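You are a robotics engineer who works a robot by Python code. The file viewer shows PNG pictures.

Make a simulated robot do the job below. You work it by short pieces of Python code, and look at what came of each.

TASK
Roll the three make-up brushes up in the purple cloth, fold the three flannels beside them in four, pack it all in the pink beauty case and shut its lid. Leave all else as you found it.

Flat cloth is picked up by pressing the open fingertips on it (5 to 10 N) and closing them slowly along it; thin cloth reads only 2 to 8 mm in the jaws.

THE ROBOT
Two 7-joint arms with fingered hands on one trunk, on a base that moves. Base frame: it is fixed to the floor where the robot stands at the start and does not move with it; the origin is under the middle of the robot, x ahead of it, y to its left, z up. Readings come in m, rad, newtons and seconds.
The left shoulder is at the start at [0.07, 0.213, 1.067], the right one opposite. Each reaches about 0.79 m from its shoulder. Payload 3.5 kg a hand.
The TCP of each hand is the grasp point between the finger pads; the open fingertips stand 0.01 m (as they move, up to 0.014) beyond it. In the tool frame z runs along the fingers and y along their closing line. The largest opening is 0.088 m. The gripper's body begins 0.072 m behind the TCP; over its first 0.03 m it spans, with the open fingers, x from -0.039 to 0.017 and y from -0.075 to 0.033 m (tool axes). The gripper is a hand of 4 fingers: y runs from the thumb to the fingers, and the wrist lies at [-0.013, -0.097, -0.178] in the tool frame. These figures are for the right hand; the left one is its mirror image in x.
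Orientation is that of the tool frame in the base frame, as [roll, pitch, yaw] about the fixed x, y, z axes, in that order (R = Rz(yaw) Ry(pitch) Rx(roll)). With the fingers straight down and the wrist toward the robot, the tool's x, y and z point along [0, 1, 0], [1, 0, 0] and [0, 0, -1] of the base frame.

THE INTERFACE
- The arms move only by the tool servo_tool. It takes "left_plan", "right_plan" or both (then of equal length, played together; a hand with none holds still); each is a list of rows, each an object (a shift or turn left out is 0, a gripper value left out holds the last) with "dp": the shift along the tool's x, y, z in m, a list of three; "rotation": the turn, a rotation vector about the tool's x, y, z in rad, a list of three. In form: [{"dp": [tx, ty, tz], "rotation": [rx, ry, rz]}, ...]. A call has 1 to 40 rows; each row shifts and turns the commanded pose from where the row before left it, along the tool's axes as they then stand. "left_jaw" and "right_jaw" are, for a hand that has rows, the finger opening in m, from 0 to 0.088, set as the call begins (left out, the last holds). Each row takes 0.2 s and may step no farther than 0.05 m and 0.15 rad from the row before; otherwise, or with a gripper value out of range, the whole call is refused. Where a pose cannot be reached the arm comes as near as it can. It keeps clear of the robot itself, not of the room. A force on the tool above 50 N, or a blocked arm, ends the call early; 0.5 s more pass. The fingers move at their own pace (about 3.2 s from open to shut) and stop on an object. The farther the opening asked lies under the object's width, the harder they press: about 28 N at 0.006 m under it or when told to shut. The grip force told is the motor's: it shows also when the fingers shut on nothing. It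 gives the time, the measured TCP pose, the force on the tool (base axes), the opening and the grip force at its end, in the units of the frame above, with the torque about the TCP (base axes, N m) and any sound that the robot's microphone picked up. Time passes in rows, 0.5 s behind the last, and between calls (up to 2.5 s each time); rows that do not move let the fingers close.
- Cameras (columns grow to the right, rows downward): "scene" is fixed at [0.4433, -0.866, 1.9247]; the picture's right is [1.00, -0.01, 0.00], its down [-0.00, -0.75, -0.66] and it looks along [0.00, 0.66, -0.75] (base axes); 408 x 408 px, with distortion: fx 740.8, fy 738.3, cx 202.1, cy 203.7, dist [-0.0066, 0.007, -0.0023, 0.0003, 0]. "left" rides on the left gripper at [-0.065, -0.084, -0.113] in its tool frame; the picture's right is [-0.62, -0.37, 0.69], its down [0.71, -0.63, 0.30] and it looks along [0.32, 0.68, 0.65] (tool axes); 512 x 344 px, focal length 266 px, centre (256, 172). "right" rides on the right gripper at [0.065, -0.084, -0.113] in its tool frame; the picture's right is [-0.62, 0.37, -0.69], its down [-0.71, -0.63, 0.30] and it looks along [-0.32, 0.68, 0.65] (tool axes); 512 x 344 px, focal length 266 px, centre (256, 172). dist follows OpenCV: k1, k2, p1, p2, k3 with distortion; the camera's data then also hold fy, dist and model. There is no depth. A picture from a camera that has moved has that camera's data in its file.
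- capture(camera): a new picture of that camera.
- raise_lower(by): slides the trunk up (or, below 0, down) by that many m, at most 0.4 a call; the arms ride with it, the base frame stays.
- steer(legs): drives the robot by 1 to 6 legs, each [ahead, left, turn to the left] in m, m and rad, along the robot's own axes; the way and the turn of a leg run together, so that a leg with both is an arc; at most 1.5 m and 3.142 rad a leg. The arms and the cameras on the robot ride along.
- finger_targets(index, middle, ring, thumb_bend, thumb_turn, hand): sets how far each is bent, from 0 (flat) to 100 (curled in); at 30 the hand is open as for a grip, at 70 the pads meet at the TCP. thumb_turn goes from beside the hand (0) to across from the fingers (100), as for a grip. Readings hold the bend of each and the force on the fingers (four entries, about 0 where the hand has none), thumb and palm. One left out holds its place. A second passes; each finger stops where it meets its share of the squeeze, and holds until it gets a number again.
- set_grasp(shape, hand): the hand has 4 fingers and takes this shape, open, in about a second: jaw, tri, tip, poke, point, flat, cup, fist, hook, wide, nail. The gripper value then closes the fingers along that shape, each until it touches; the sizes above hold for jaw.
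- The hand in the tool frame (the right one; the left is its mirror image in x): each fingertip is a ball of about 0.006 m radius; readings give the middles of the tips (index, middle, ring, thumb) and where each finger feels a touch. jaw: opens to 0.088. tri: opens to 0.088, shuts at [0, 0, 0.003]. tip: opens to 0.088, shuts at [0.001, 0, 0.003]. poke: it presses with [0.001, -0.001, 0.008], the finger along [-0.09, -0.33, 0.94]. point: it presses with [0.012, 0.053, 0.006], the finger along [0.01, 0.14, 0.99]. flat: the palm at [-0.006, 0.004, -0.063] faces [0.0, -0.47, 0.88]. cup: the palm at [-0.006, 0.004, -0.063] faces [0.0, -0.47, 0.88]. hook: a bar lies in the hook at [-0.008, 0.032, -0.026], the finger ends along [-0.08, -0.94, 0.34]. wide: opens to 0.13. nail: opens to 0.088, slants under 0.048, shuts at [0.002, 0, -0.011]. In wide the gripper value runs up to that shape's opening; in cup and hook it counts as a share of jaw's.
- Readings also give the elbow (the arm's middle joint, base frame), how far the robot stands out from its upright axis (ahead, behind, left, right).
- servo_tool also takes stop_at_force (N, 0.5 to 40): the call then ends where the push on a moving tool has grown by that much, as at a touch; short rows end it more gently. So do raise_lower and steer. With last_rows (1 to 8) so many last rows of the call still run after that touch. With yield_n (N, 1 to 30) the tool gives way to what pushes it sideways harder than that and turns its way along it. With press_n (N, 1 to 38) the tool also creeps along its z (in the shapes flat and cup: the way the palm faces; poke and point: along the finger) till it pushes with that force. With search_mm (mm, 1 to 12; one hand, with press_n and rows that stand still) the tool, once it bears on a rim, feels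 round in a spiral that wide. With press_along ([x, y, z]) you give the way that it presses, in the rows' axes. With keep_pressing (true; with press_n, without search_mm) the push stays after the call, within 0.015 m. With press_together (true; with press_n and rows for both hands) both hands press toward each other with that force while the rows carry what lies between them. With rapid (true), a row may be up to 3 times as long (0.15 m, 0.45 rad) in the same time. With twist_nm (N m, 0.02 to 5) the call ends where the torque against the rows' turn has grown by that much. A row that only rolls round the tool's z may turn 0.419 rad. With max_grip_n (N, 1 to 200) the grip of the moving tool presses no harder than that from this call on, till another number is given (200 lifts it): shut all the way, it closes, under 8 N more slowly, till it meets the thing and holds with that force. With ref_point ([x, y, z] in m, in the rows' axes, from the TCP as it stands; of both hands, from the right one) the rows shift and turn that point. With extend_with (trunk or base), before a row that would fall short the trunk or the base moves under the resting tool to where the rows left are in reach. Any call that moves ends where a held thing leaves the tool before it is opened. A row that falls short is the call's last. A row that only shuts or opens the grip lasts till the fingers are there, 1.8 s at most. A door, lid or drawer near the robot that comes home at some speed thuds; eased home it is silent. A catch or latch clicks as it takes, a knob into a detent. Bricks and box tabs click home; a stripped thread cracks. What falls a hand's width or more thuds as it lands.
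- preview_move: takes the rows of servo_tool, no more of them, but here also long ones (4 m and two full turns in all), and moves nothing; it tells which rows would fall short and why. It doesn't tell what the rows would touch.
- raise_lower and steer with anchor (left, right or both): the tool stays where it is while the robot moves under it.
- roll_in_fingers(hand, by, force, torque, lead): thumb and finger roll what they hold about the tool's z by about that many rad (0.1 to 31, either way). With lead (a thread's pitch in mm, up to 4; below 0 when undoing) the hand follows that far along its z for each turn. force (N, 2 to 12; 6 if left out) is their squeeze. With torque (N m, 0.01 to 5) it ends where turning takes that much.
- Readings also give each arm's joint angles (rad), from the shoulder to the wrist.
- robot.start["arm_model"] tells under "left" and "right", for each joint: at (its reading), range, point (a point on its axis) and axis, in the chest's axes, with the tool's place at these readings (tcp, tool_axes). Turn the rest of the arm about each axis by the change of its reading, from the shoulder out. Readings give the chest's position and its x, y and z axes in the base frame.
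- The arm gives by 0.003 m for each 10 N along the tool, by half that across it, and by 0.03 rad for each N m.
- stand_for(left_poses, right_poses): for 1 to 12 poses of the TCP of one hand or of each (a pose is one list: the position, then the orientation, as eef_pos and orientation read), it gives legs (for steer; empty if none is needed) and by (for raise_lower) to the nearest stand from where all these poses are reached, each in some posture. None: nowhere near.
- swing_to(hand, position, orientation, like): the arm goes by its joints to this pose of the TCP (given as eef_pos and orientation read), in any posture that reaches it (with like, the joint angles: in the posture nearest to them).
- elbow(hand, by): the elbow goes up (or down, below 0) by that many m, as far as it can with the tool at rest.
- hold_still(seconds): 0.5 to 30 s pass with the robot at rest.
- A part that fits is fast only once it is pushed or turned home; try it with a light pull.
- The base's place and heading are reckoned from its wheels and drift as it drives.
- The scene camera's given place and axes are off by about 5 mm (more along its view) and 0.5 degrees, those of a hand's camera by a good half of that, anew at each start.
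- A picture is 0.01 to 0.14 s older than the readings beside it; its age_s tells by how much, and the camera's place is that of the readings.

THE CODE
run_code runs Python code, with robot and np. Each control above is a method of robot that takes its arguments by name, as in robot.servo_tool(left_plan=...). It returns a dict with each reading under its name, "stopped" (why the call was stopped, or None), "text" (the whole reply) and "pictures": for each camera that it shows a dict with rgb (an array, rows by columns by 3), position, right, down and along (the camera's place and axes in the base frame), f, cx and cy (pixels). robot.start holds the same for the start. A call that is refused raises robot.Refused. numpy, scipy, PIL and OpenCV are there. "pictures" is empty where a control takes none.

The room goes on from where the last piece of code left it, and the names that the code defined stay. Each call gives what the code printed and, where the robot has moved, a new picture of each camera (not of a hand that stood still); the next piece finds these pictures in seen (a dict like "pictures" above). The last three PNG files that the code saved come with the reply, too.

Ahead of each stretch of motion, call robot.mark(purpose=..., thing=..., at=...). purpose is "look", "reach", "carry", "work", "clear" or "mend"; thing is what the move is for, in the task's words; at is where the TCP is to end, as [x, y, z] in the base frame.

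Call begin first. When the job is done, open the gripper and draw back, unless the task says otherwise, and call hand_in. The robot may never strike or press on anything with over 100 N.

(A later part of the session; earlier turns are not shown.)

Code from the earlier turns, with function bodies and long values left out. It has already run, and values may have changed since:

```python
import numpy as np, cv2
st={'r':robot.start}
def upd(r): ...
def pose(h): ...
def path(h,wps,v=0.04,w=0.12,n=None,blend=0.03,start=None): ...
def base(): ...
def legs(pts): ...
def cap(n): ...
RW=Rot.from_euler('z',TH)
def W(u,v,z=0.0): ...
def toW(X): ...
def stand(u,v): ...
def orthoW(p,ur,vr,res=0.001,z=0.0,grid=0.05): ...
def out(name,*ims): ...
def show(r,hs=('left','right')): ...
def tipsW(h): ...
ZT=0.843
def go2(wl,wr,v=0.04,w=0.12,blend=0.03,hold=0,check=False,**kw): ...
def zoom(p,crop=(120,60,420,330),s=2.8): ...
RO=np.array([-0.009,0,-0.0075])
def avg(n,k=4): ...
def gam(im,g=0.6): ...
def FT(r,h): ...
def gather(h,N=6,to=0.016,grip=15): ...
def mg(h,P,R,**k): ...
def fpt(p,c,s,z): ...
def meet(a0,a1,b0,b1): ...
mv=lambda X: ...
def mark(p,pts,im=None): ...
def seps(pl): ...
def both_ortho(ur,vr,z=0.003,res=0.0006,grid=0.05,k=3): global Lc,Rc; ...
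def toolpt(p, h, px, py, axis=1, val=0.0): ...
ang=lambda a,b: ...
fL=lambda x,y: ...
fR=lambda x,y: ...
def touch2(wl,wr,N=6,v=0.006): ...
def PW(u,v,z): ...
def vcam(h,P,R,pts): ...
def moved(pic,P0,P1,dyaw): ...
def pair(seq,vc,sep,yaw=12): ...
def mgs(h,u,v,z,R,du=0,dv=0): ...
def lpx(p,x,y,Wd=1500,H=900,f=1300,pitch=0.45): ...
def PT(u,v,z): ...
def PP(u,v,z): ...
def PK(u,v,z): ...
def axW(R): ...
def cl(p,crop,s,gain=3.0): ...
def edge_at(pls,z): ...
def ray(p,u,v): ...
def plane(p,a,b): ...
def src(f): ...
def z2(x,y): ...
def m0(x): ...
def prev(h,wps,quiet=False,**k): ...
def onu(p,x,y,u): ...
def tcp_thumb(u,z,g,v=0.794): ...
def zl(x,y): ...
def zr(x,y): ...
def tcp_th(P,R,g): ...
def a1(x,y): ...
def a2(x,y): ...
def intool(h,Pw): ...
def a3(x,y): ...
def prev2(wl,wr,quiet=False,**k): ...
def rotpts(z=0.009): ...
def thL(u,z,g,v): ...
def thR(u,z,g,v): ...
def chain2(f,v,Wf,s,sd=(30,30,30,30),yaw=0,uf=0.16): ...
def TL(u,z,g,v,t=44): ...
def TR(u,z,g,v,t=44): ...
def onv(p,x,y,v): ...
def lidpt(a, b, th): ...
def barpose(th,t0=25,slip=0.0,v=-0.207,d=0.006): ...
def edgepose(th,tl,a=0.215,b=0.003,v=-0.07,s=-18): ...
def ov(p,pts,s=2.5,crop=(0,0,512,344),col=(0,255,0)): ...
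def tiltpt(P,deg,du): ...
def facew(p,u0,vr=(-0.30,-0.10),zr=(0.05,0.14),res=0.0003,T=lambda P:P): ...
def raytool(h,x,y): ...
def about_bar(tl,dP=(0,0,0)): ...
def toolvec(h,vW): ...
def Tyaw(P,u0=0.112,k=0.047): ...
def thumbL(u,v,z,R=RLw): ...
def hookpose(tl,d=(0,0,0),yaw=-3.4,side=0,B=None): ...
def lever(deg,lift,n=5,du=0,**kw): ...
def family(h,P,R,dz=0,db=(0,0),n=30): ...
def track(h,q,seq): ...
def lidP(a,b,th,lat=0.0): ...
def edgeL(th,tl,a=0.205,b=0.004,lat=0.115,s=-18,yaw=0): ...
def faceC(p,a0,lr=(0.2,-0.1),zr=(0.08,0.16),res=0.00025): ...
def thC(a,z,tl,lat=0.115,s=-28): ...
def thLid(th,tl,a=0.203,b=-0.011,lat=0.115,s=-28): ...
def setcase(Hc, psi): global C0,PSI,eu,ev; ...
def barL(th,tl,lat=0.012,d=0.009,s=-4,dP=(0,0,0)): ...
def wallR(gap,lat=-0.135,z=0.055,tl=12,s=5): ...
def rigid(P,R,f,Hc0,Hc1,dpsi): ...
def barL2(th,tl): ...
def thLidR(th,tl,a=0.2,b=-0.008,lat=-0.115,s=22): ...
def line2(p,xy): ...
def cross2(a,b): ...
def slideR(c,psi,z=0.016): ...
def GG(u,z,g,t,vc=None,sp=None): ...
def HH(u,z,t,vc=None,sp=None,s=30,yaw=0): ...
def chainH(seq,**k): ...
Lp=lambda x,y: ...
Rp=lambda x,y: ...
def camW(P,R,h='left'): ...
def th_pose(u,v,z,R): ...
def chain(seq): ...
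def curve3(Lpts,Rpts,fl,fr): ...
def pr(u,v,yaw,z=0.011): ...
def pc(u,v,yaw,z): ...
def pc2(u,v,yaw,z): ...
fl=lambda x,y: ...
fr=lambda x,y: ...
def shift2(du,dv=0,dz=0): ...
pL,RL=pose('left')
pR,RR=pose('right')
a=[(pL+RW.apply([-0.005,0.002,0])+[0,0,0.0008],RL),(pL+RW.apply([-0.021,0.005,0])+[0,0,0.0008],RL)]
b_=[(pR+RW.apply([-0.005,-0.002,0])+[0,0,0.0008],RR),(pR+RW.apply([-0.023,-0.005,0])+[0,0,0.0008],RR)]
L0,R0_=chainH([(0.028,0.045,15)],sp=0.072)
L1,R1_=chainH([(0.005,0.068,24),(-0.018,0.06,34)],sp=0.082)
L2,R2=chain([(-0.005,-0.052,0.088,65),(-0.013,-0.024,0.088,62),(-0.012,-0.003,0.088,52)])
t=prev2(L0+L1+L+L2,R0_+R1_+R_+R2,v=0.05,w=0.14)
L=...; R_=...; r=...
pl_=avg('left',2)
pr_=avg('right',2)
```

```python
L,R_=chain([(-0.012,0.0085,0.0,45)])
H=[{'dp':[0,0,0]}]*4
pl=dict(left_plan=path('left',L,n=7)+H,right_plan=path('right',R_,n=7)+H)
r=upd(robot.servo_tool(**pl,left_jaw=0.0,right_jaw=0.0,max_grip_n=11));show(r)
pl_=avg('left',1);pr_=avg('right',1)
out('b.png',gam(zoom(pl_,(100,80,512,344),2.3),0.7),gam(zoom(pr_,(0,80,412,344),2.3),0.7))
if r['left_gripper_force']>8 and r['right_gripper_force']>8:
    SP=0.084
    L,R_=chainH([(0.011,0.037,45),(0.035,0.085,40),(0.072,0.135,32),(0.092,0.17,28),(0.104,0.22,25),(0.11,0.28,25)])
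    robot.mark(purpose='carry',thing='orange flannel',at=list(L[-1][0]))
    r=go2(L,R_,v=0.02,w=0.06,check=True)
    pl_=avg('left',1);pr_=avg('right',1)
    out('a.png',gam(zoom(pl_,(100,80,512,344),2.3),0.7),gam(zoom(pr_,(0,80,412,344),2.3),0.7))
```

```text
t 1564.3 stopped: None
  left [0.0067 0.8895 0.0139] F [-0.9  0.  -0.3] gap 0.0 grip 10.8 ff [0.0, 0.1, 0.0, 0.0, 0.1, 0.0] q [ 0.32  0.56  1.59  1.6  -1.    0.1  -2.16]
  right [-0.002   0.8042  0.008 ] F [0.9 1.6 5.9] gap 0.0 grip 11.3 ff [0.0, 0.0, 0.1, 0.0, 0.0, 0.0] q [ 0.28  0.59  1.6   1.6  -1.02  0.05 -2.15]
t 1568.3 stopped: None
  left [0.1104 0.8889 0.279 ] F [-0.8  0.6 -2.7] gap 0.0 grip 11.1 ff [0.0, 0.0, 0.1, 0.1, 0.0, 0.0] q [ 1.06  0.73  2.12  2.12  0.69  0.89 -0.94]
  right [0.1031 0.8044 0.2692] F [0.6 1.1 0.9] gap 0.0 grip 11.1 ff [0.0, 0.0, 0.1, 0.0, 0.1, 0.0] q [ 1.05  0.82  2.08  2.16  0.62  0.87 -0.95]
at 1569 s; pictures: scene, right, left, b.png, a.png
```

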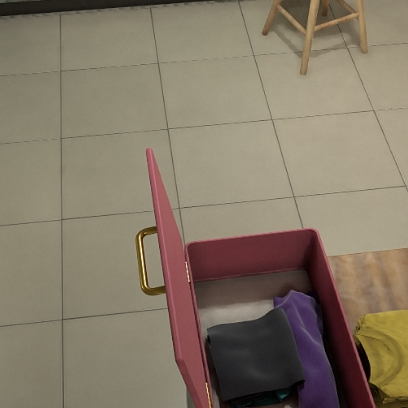

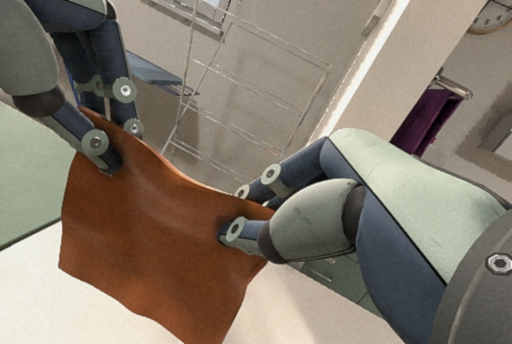

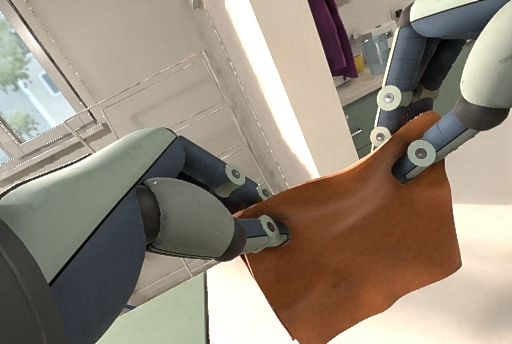

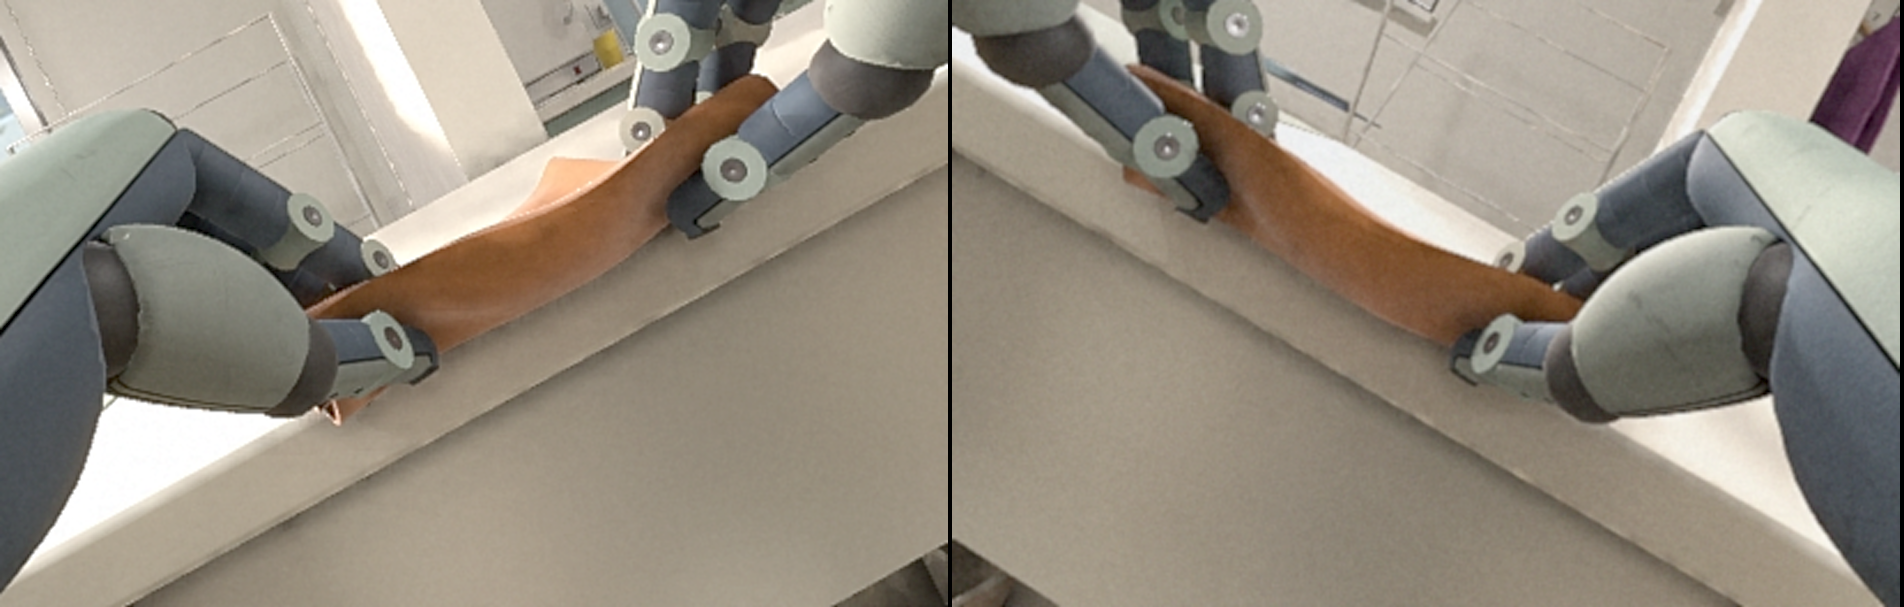

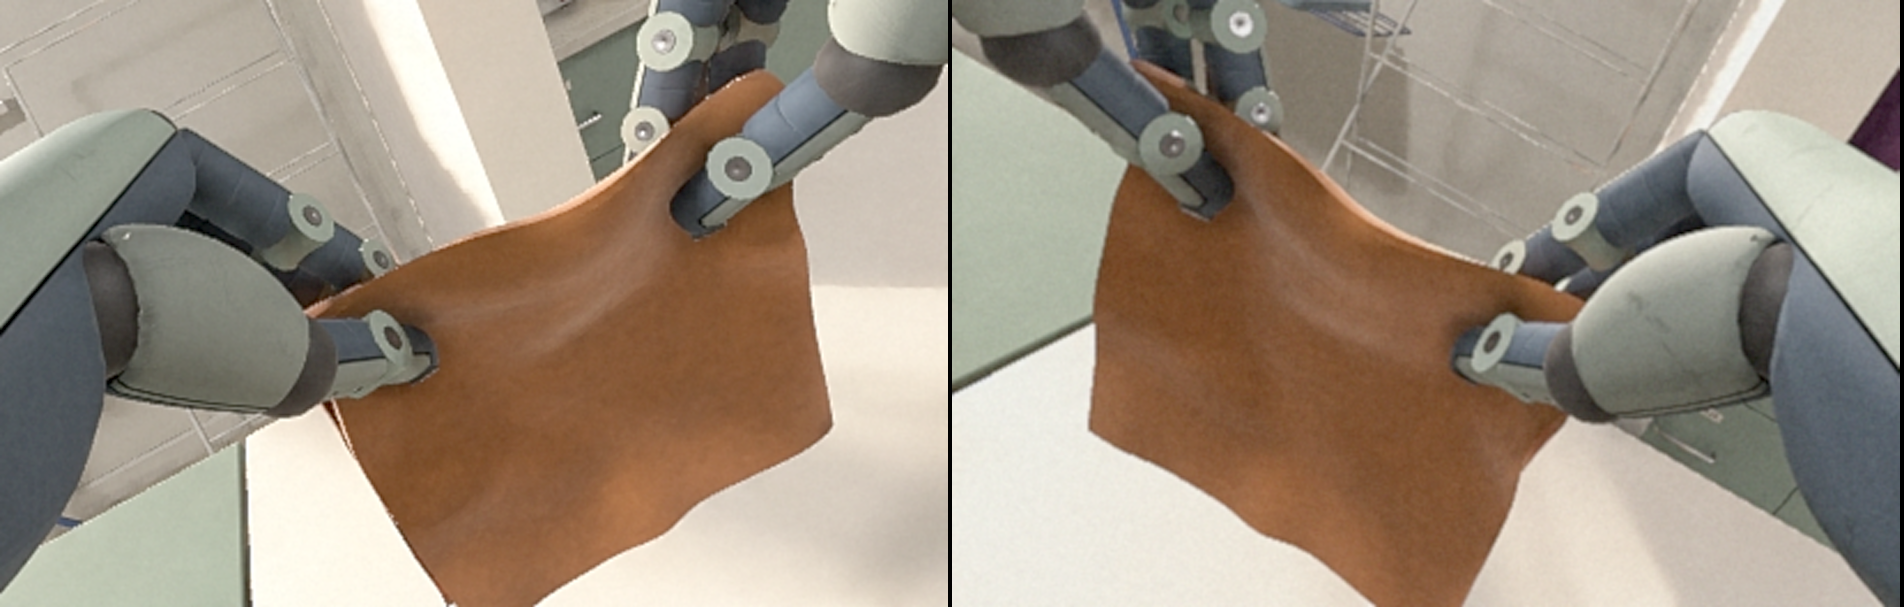

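```python
import inspect, time
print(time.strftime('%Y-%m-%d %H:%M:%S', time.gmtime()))
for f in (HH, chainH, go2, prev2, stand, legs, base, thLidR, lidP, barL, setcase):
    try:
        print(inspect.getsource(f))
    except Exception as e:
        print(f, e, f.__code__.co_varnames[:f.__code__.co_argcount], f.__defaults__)
show()
print(base())
```

```text
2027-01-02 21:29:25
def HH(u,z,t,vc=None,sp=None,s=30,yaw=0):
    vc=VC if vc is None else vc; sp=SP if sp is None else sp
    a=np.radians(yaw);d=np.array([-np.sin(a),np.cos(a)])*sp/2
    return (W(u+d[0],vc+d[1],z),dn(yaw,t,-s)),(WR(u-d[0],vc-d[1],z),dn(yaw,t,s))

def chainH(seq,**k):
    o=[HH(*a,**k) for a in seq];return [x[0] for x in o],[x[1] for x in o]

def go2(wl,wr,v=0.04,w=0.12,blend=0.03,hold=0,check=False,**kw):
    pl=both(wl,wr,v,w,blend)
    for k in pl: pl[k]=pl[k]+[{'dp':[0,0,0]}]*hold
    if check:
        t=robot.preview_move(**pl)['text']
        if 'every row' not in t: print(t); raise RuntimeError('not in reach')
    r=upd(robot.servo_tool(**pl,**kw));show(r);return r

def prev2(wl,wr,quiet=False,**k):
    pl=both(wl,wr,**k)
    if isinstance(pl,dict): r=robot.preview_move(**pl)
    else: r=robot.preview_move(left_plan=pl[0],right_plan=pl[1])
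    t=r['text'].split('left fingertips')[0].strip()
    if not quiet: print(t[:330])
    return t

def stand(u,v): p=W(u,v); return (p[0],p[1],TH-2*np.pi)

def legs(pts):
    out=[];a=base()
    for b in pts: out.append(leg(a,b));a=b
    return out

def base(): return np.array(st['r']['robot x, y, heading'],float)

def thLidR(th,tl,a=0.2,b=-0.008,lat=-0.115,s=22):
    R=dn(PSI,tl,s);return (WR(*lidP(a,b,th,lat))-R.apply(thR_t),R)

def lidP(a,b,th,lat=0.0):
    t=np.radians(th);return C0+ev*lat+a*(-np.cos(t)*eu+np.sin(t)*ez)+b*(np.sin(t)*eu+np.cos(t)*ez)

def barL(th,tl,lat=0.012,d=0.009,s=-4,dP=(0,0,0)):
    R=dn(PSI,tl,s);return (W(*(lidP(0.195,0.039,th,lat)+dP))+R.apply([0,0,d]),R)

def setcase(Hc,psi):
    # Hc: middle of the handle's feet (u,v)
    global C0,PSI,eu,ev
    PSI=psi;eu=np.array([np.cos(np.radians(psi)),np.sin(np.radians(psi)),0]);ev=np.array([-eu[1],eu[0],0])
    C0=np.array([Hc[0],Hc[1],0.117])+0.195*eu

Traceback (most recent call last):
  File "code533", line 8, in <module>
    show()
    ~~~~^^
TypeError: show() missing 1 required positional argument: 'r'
at 1569 s; pictures: none, as the robot has not moved
```

```python
show(st['r']); print(base(), toW(np.array([base()[0],base()[1],ZT])))
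ps_=cap('scene'); pl_=cap('left'); pr_=cap('right')
from PIL import Image
Image.fromarray(np.hstack([pl_['rgb'],pr_['rgb']])).resize((1900,638)).save('a.png')
Image.fromarray(ps_['rgb']).resize((1224,1224),Image.LANCZOS).save('b.png')
```

```text
t 1568.3 stopped: None
  left [0.1104 0.8889 0.279 ] F [-0.8  0.6 -2.7] gap 0.0 grip 11.1 ff [0.0, 0.0, 0.1, 0.1, 0.0, 0.0] q [ 1.06  0.73  2.12  2.12  0.69  0.89 -0.94]
  right [0.1031 0.8044 0.2692] F [0.6 1.1 0.9] gap 0.0 grip 11.1 ff [0.0, 0.0, 0.1, 0.0, 0.1, 0.0] q [ 1.05  0.82  2.08  2.16  0.62  0.87 -0.95]
[ 1.3537 -1.1992 -3.016 ] [-0.4329  0.8552 -0.    ]
at 1569 s; pictures: a.png, b.png
```

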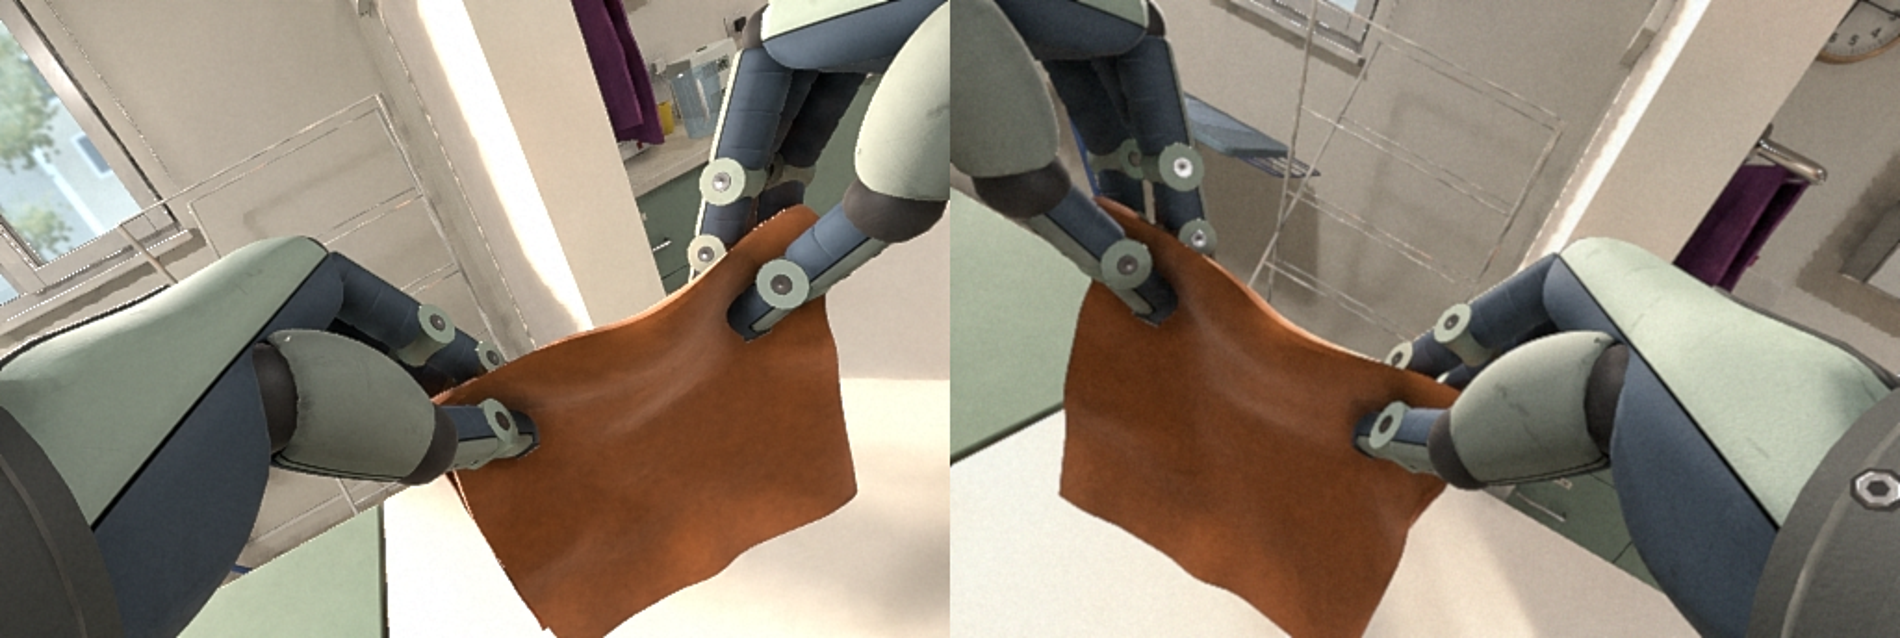

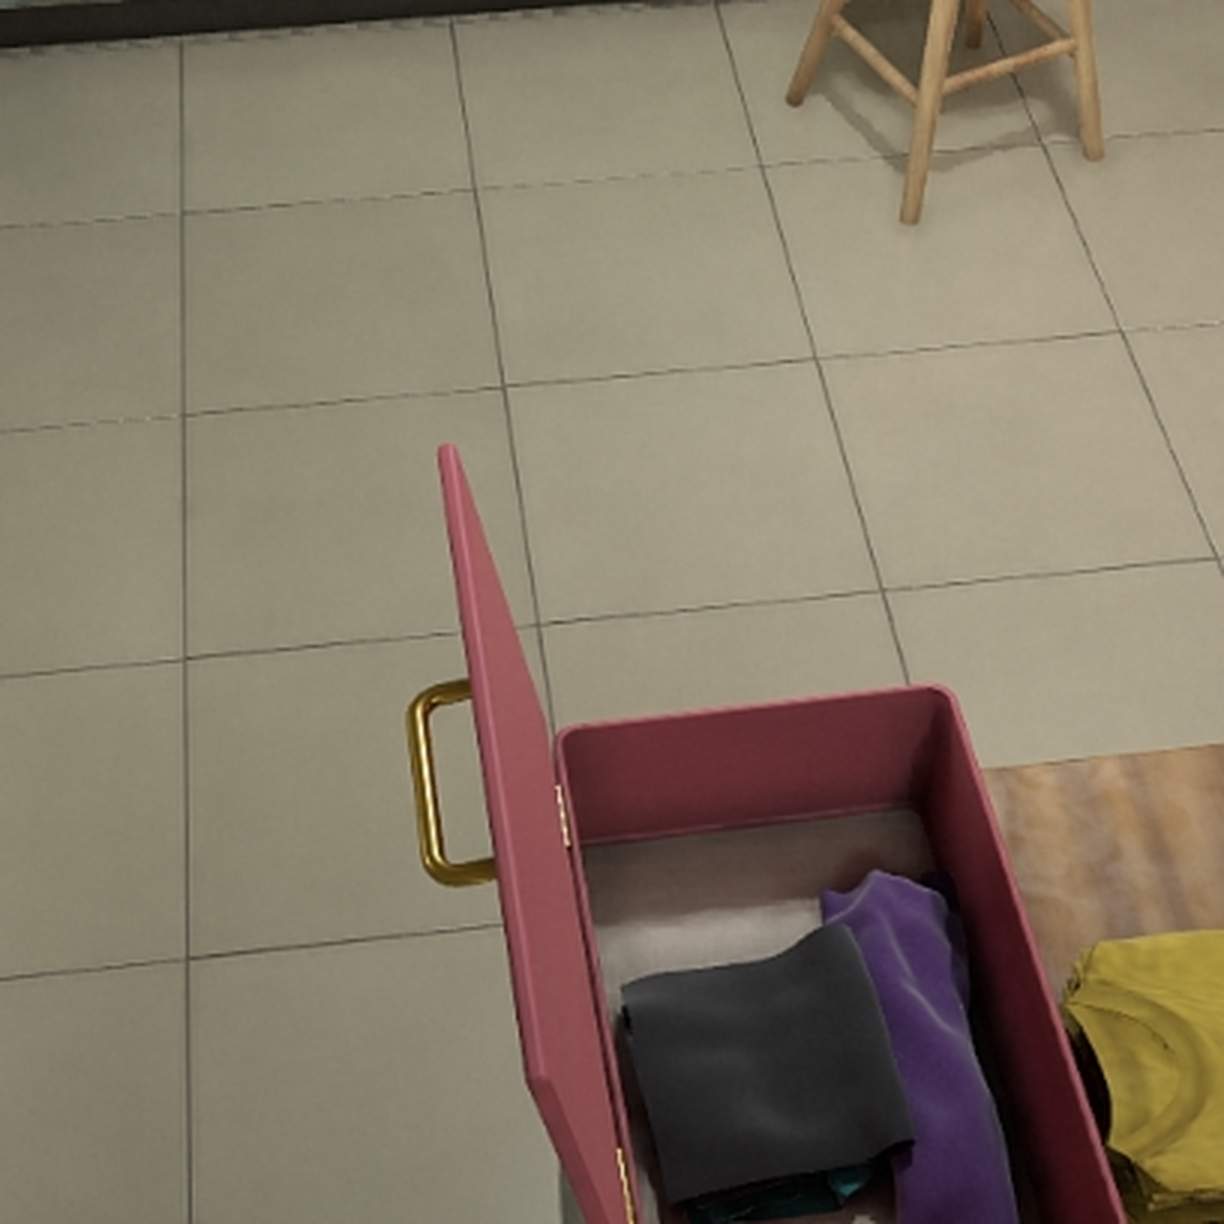

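```python
robot.mark(purpose='carry',thing='orange flannel',at=[float(x) for x in W(0.15,-0.14,0.28)])
r=upd(robot.steer(legs=legs([stand(-0.43,0.12),stand(-0.39,-0.185)])));show(r)
print(toW(np.array([base()[0],base()[1],ZT])), np.degrees(base()[2])+360)
pl_=avg('left'); pr_=avg('right'); ps_=avg('scene')
out('a.png',orthoW(pl_,(0.05,0.42),(-0.42,0.02),0.0005,0.116),orthoW(pr_,(0.05,0.42),(-0.42,0.02),0.0005,0.116))
out('b.png',zoom(ps_,(150,130,408,408),4))
```

```text
t 1575.6 stopped: None
  left [ 0.1578 -0.1605  0.2786] F [-0.7  0.5 -2.5] gap 0.0 grip 11.2 ff [0.0, 0.1, 0.0, 0.0, 0.0, 0.1] q [ 1.06  0.73  2.12  2.12  0.69  0.89 -0.94]
  right [ 0.15   -0.2451  0.2684] F [0.5 1.5 1.1] gap 0.0 grip 11.1 ff [0.0, 0.0, 0.1, 0.1, 0.0, 0.0] q [ 1.05  0.82  2.08  2.16  0.62  0.87 -0.95]
[-0.3833 -0.1923 -0.    ] 186.9094500909783
at 1576 s; pictures: scene, right, left, a.png, b.png
```

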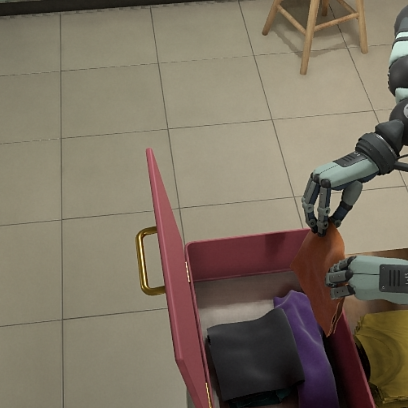

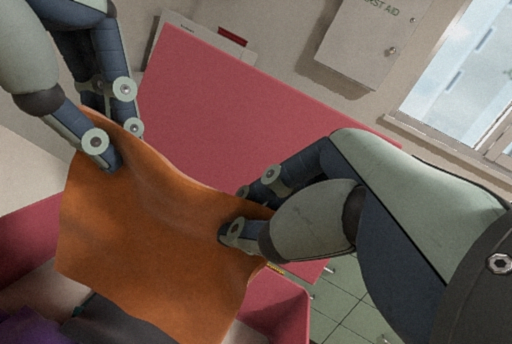

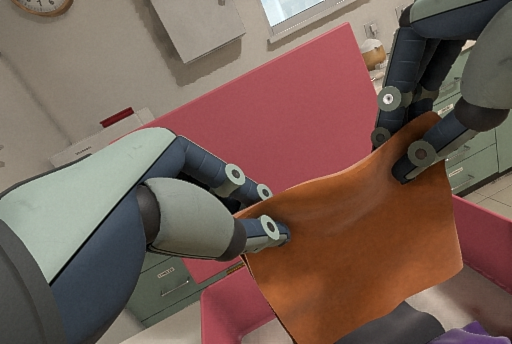

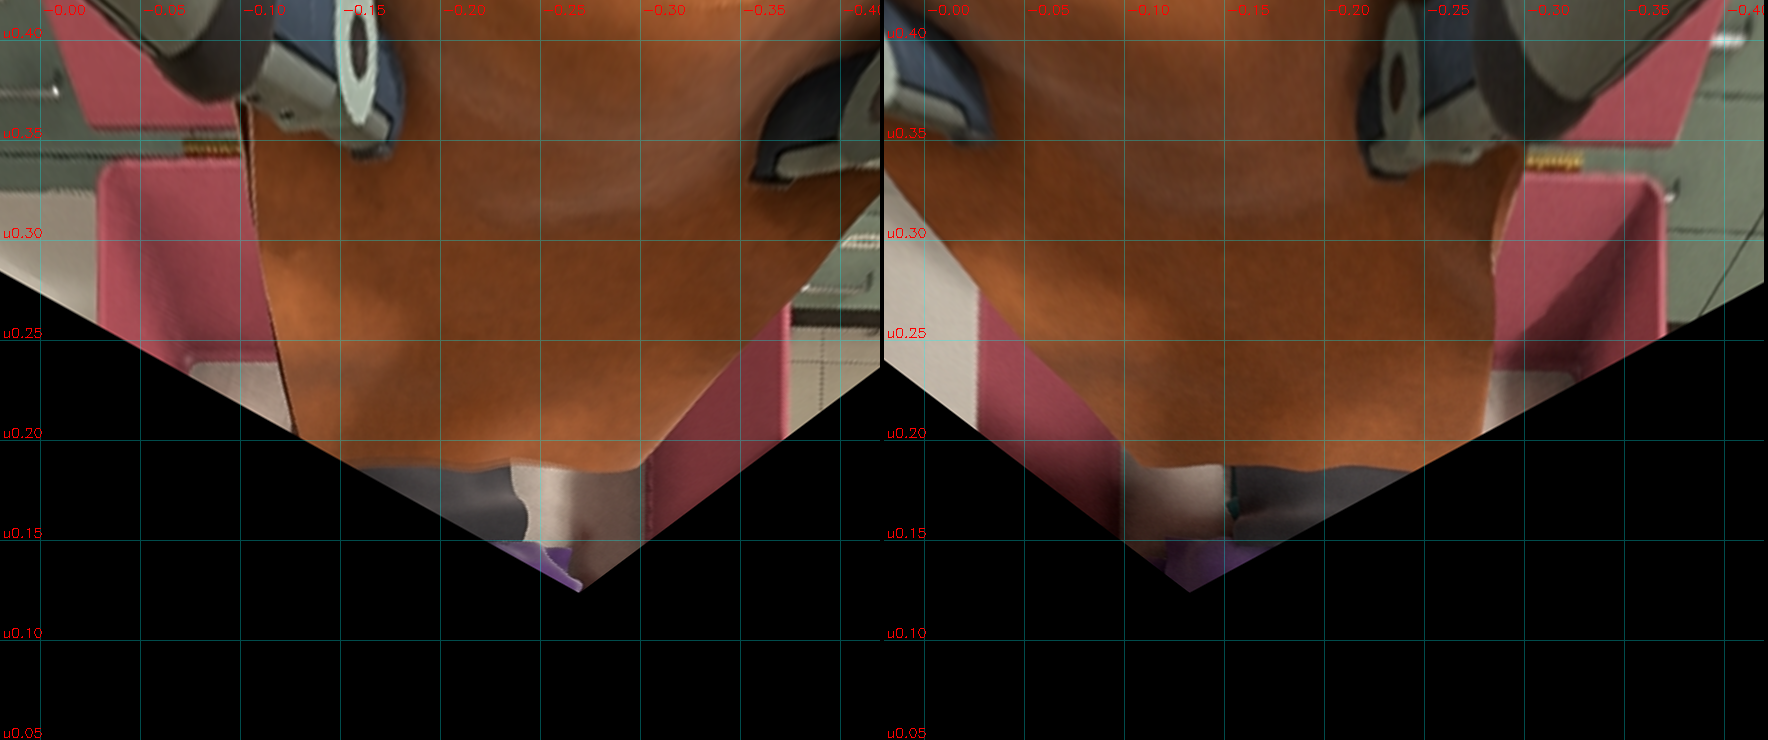

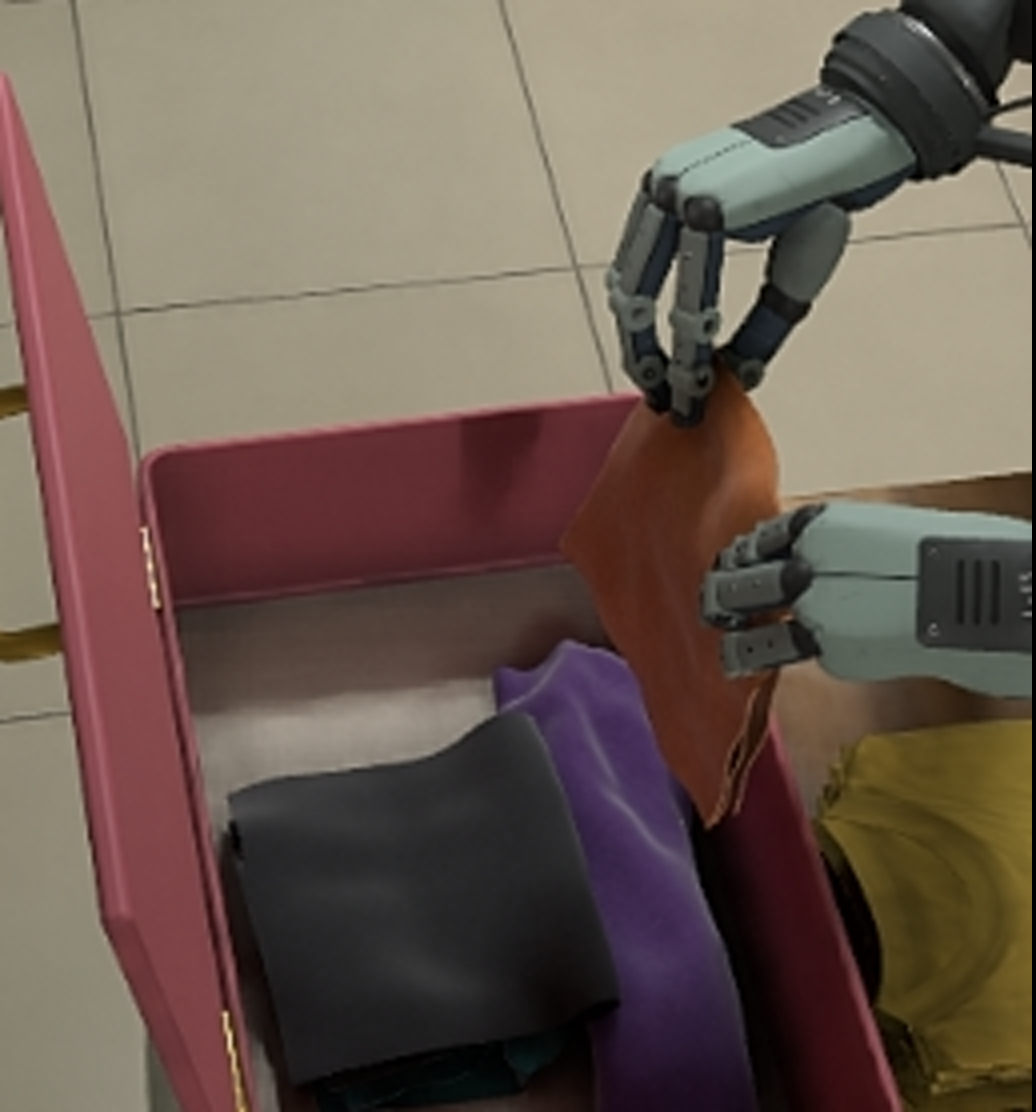

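```python
VC=-0.202
wl,wr=chainH([(0.24,0.268,26),(0.306,0.225,27),(0.315,0.18,27),(0.314,0.155,24),(0.309,0.141,22),(0.292,0.13,19),(0.272,0.118,16),(0.254,0.105,12),(0.239,0.091,8),(0.228,0.077,4),(0.225,0.079,3),(0.211,0.087,0),(0.203,0.11,-1),(0.20,0.17,0)])
prev2(wl,wr)
robot.mark(purpose='carry',thing='orange flannel',at=[float(x) for x in wl[9][0]])
r=go2(wl[:3],wr[:3],v=0.025,check=True)
pl_=avg('left'); pr_=avg('right'); ps_=avg('scene')
out('a.png',zoom(pl_,(0,0,512,344),1.9),zoom(pr_,(0,0,512,344),1.9))
out('b.png',zoom(ps_,(150,170,408,408),4))
```

```text
every row is in reach
t 1578.7 stopped: None
  left [ 0.315  -0.1592  0.1804] F [-0.8  0.6 -2.3] gap 0.0 grip 11.1 ff [0.0, 0.2, 0.0, 0.0, 0.1, 0.0] q [ 1.05  0.46  1.93  1.28  0.17  0.41 -1.46]
  right [ 0.3062 -0.2426  0.1732] F [0.6 0.9 1.3] gap 0.0 grip 11.0 ff [0.0, 0.0, 0.0, 0.0, 0.1, 0.0] q [ 1.04  0.52  1.91  1.34  0.15  0.41 -1.44]
at 1579 s; pictures: scene, right, left, a.png, b.png
```

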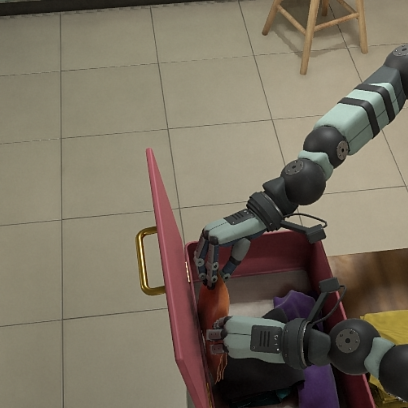

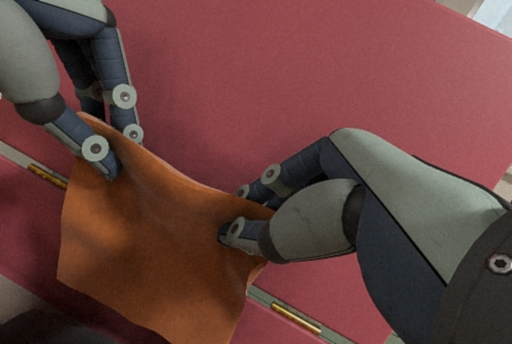

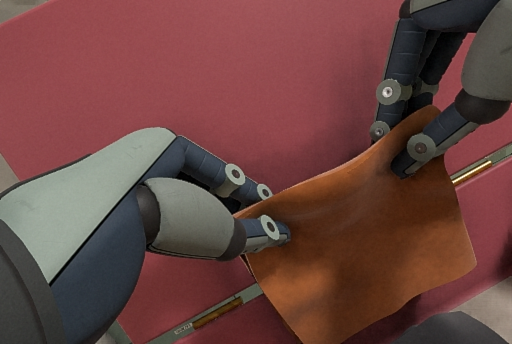

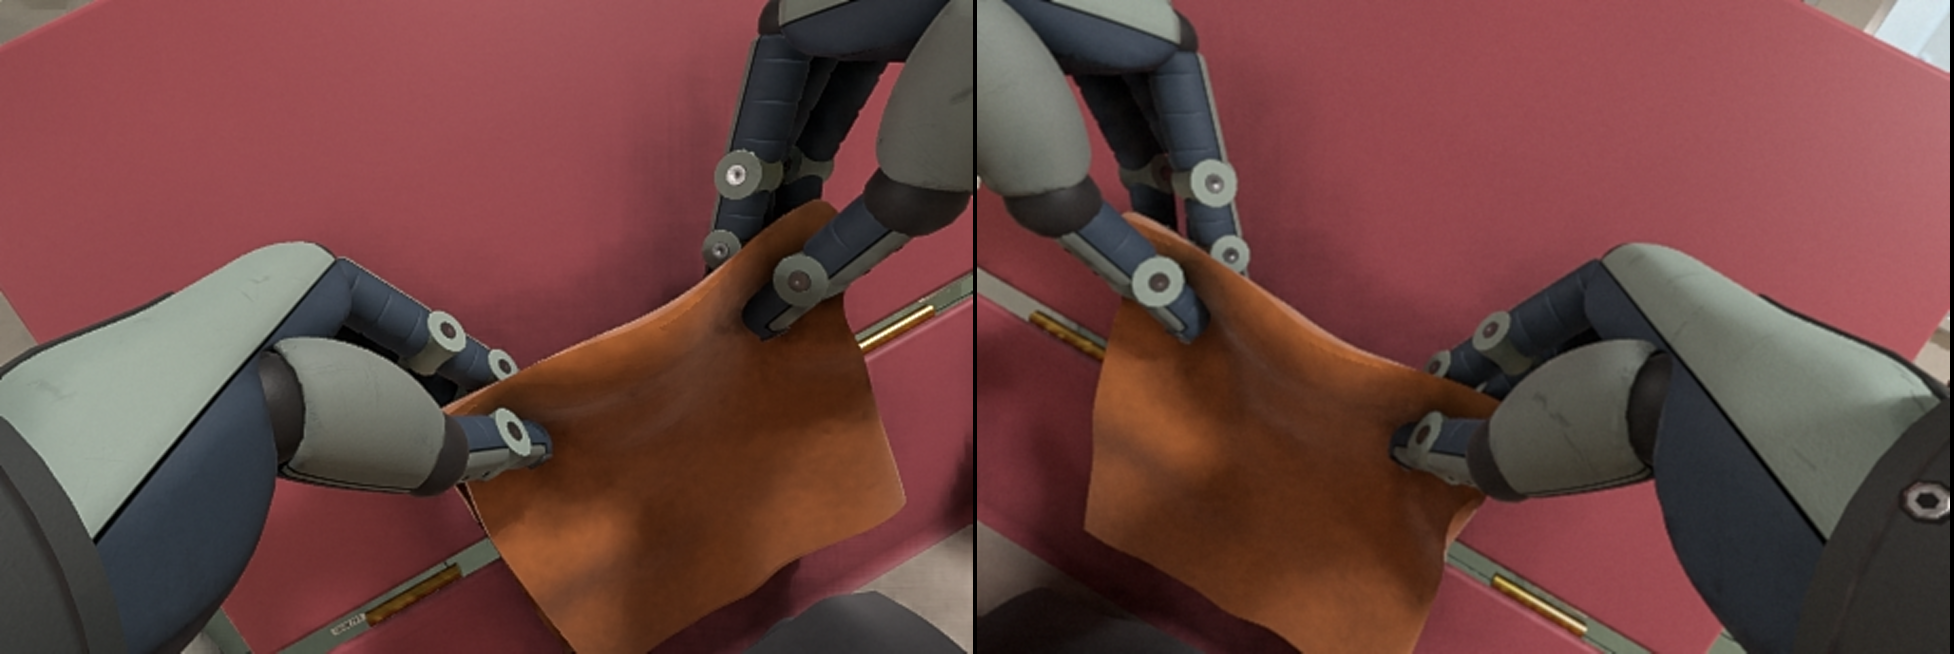

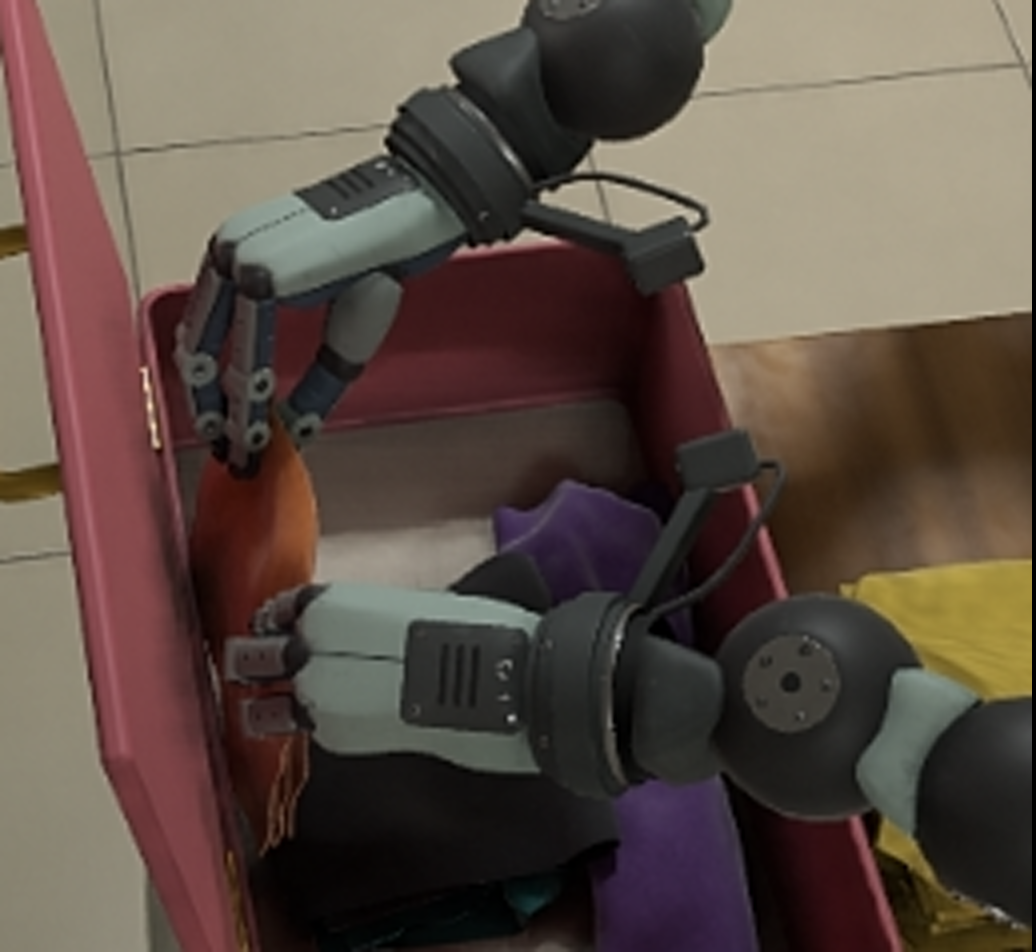

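```python
show(st['r'])
robot.mark(purpose='carry',thing='orange flannel',at=[float(x) for x in wl[9][0]])
r=go2(wl[3:8],wr[3:8],v=0.011,w=0.06,blend=0.008,check=True)
pl_=avg('left'); pr_=avg('right'); ps_=avg('scene')
out('a.png',zoom(pl_,(0,0,512,344),1.9),zoom(pr_,(0,0,512,344),1.9))
out('b.png',zoom(ps_,(150,170,408,408),4))
```

```text
t 1578.7 stopped: None
  left [ 0.315  -0.1592  0.1804] F [-0.8  0.6 -2.3] gap 0.0 grip 11.1 ff [0.0, 0.2, 0.0, 0.0, 0.1, 0.0] q [ 1.05  0.46  1.93  1.28  0.17  0.41 -1.46]
  right [ 0.3062 -0.2426  0.1732] F [0.6 0.9 1.3] gap 0.0 grip 11.0 ff [0.0, 0.0, 0.0, 0.0, 0.1, 0.0] q [ 1.04  0.52  1.91  1.34  0.15  0.41 -1.44]
t 1581.8 stopped: None
  left [ 0.2543 -0.1602  0.1047] F [-0.5  0.2 -2.1] gap 0.0 grip 11.0 ff [0.0, 0.0, 0.0, 0.0, 0.0, 0.0] q [ 0.96  0.49  1.95  1.37  0.37  0.49 -1.29]
  right [ 0.2452 -0.2447  0.0975] F [0.7 1.4 1.1] gap 0.0 grip 10.2 ff [0.0, 0.0, 0.0, 0.1, 0.1, 0.1] q [ 0.94  0.56  1.93  1.43  0.33  0.47 -1.29]
at 1582 s; pictures: scene, right, left, a.png, b.png
```

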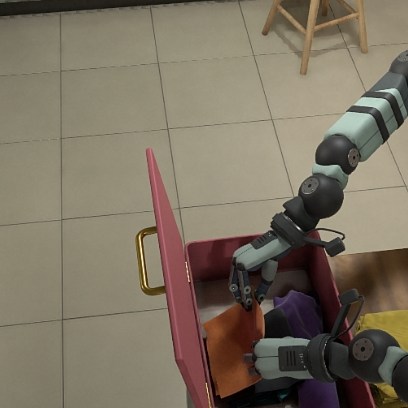

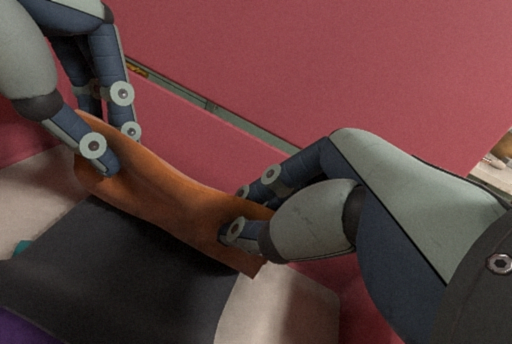

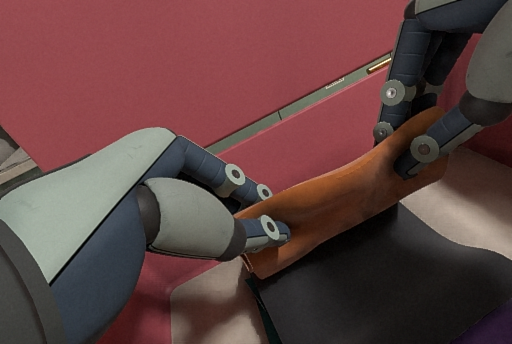

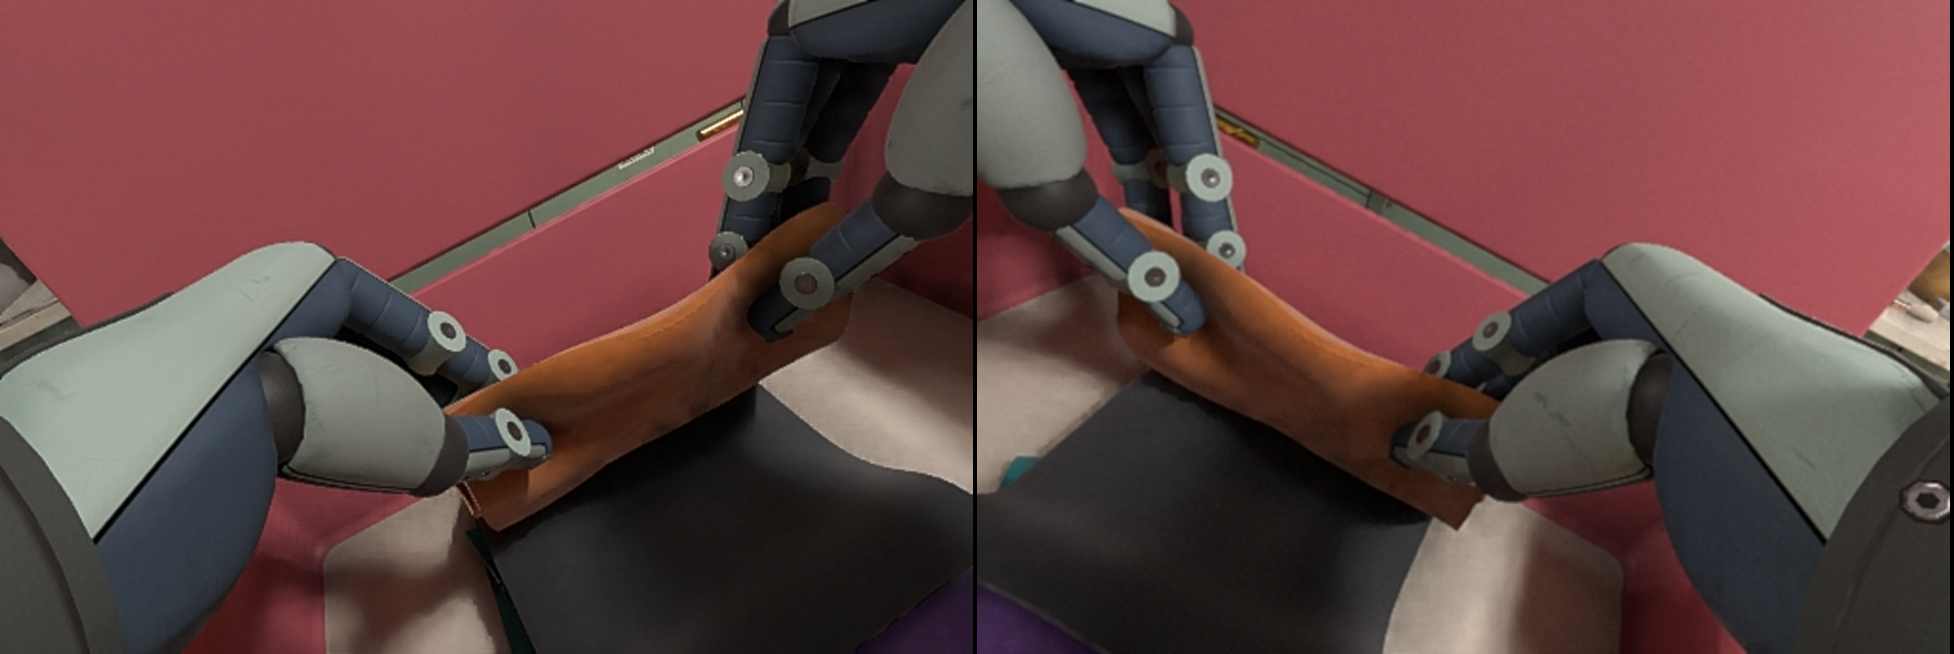

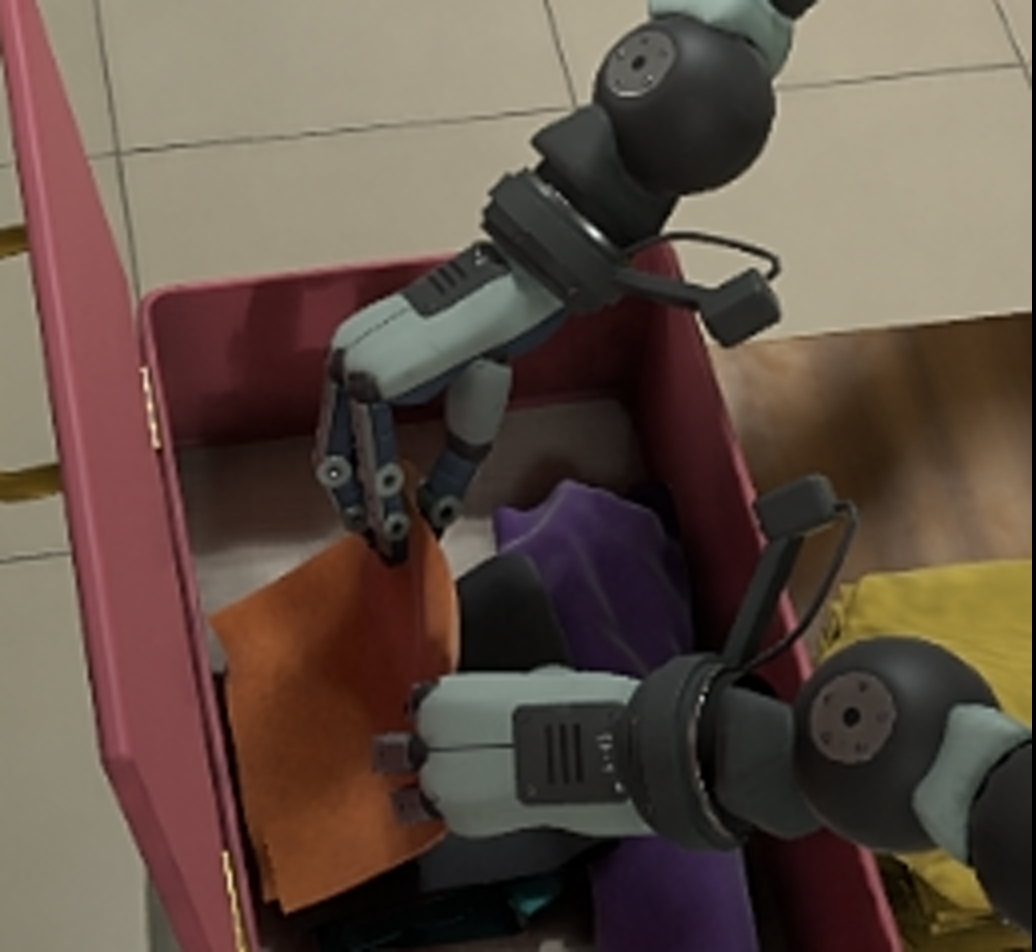

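```python
wl,wr=chainH([(0.239,0.090,8),(0.228,0.073,4)])
robot.mark(purpose='carry',thing='orange flannel',at=[float(x) for x in wl[-1][0]])
r=go2(wl,wr,v=0.008,w=0.06,blend=0.006,check=True,stop_at_force=4)
pl_=avg('left'); pr_=avg('right'); ps_=avg('scene')
out('a.png',gam(zoom(pl_,(0,0,512,344),1.9),0.7),gam(zoom(pr_,(0,0,512,344),1.9),0.7))
out('b.png',zoom(ps_,(170,230,380,408),4.5))
```

```text
t 1584.0 stopped: None
  left [ 0.2283 -0.1593  0.0725] F [-0.8  0.4 -2.2] gap 0.0 grip 11.3 ff [0.0, 0.1, 0.0, 0.1, 0.0, 0.1] q [ 0.93  0.48  1.98  1.36  0.5   0.48 -1.21]
  right [ 0.219  -0.243   0.0652] F [0.5 1.  1.3] gap 0.0 grip 11.1 ff [0.1, 0.1, 0.0, 0.0, 0.0, 0.0] q [ 0.93  0.55  1.92  1.4   0.47  0.45 -1.18]
at 1584 s; pictures: scene, right, left, a.png, b.png
```

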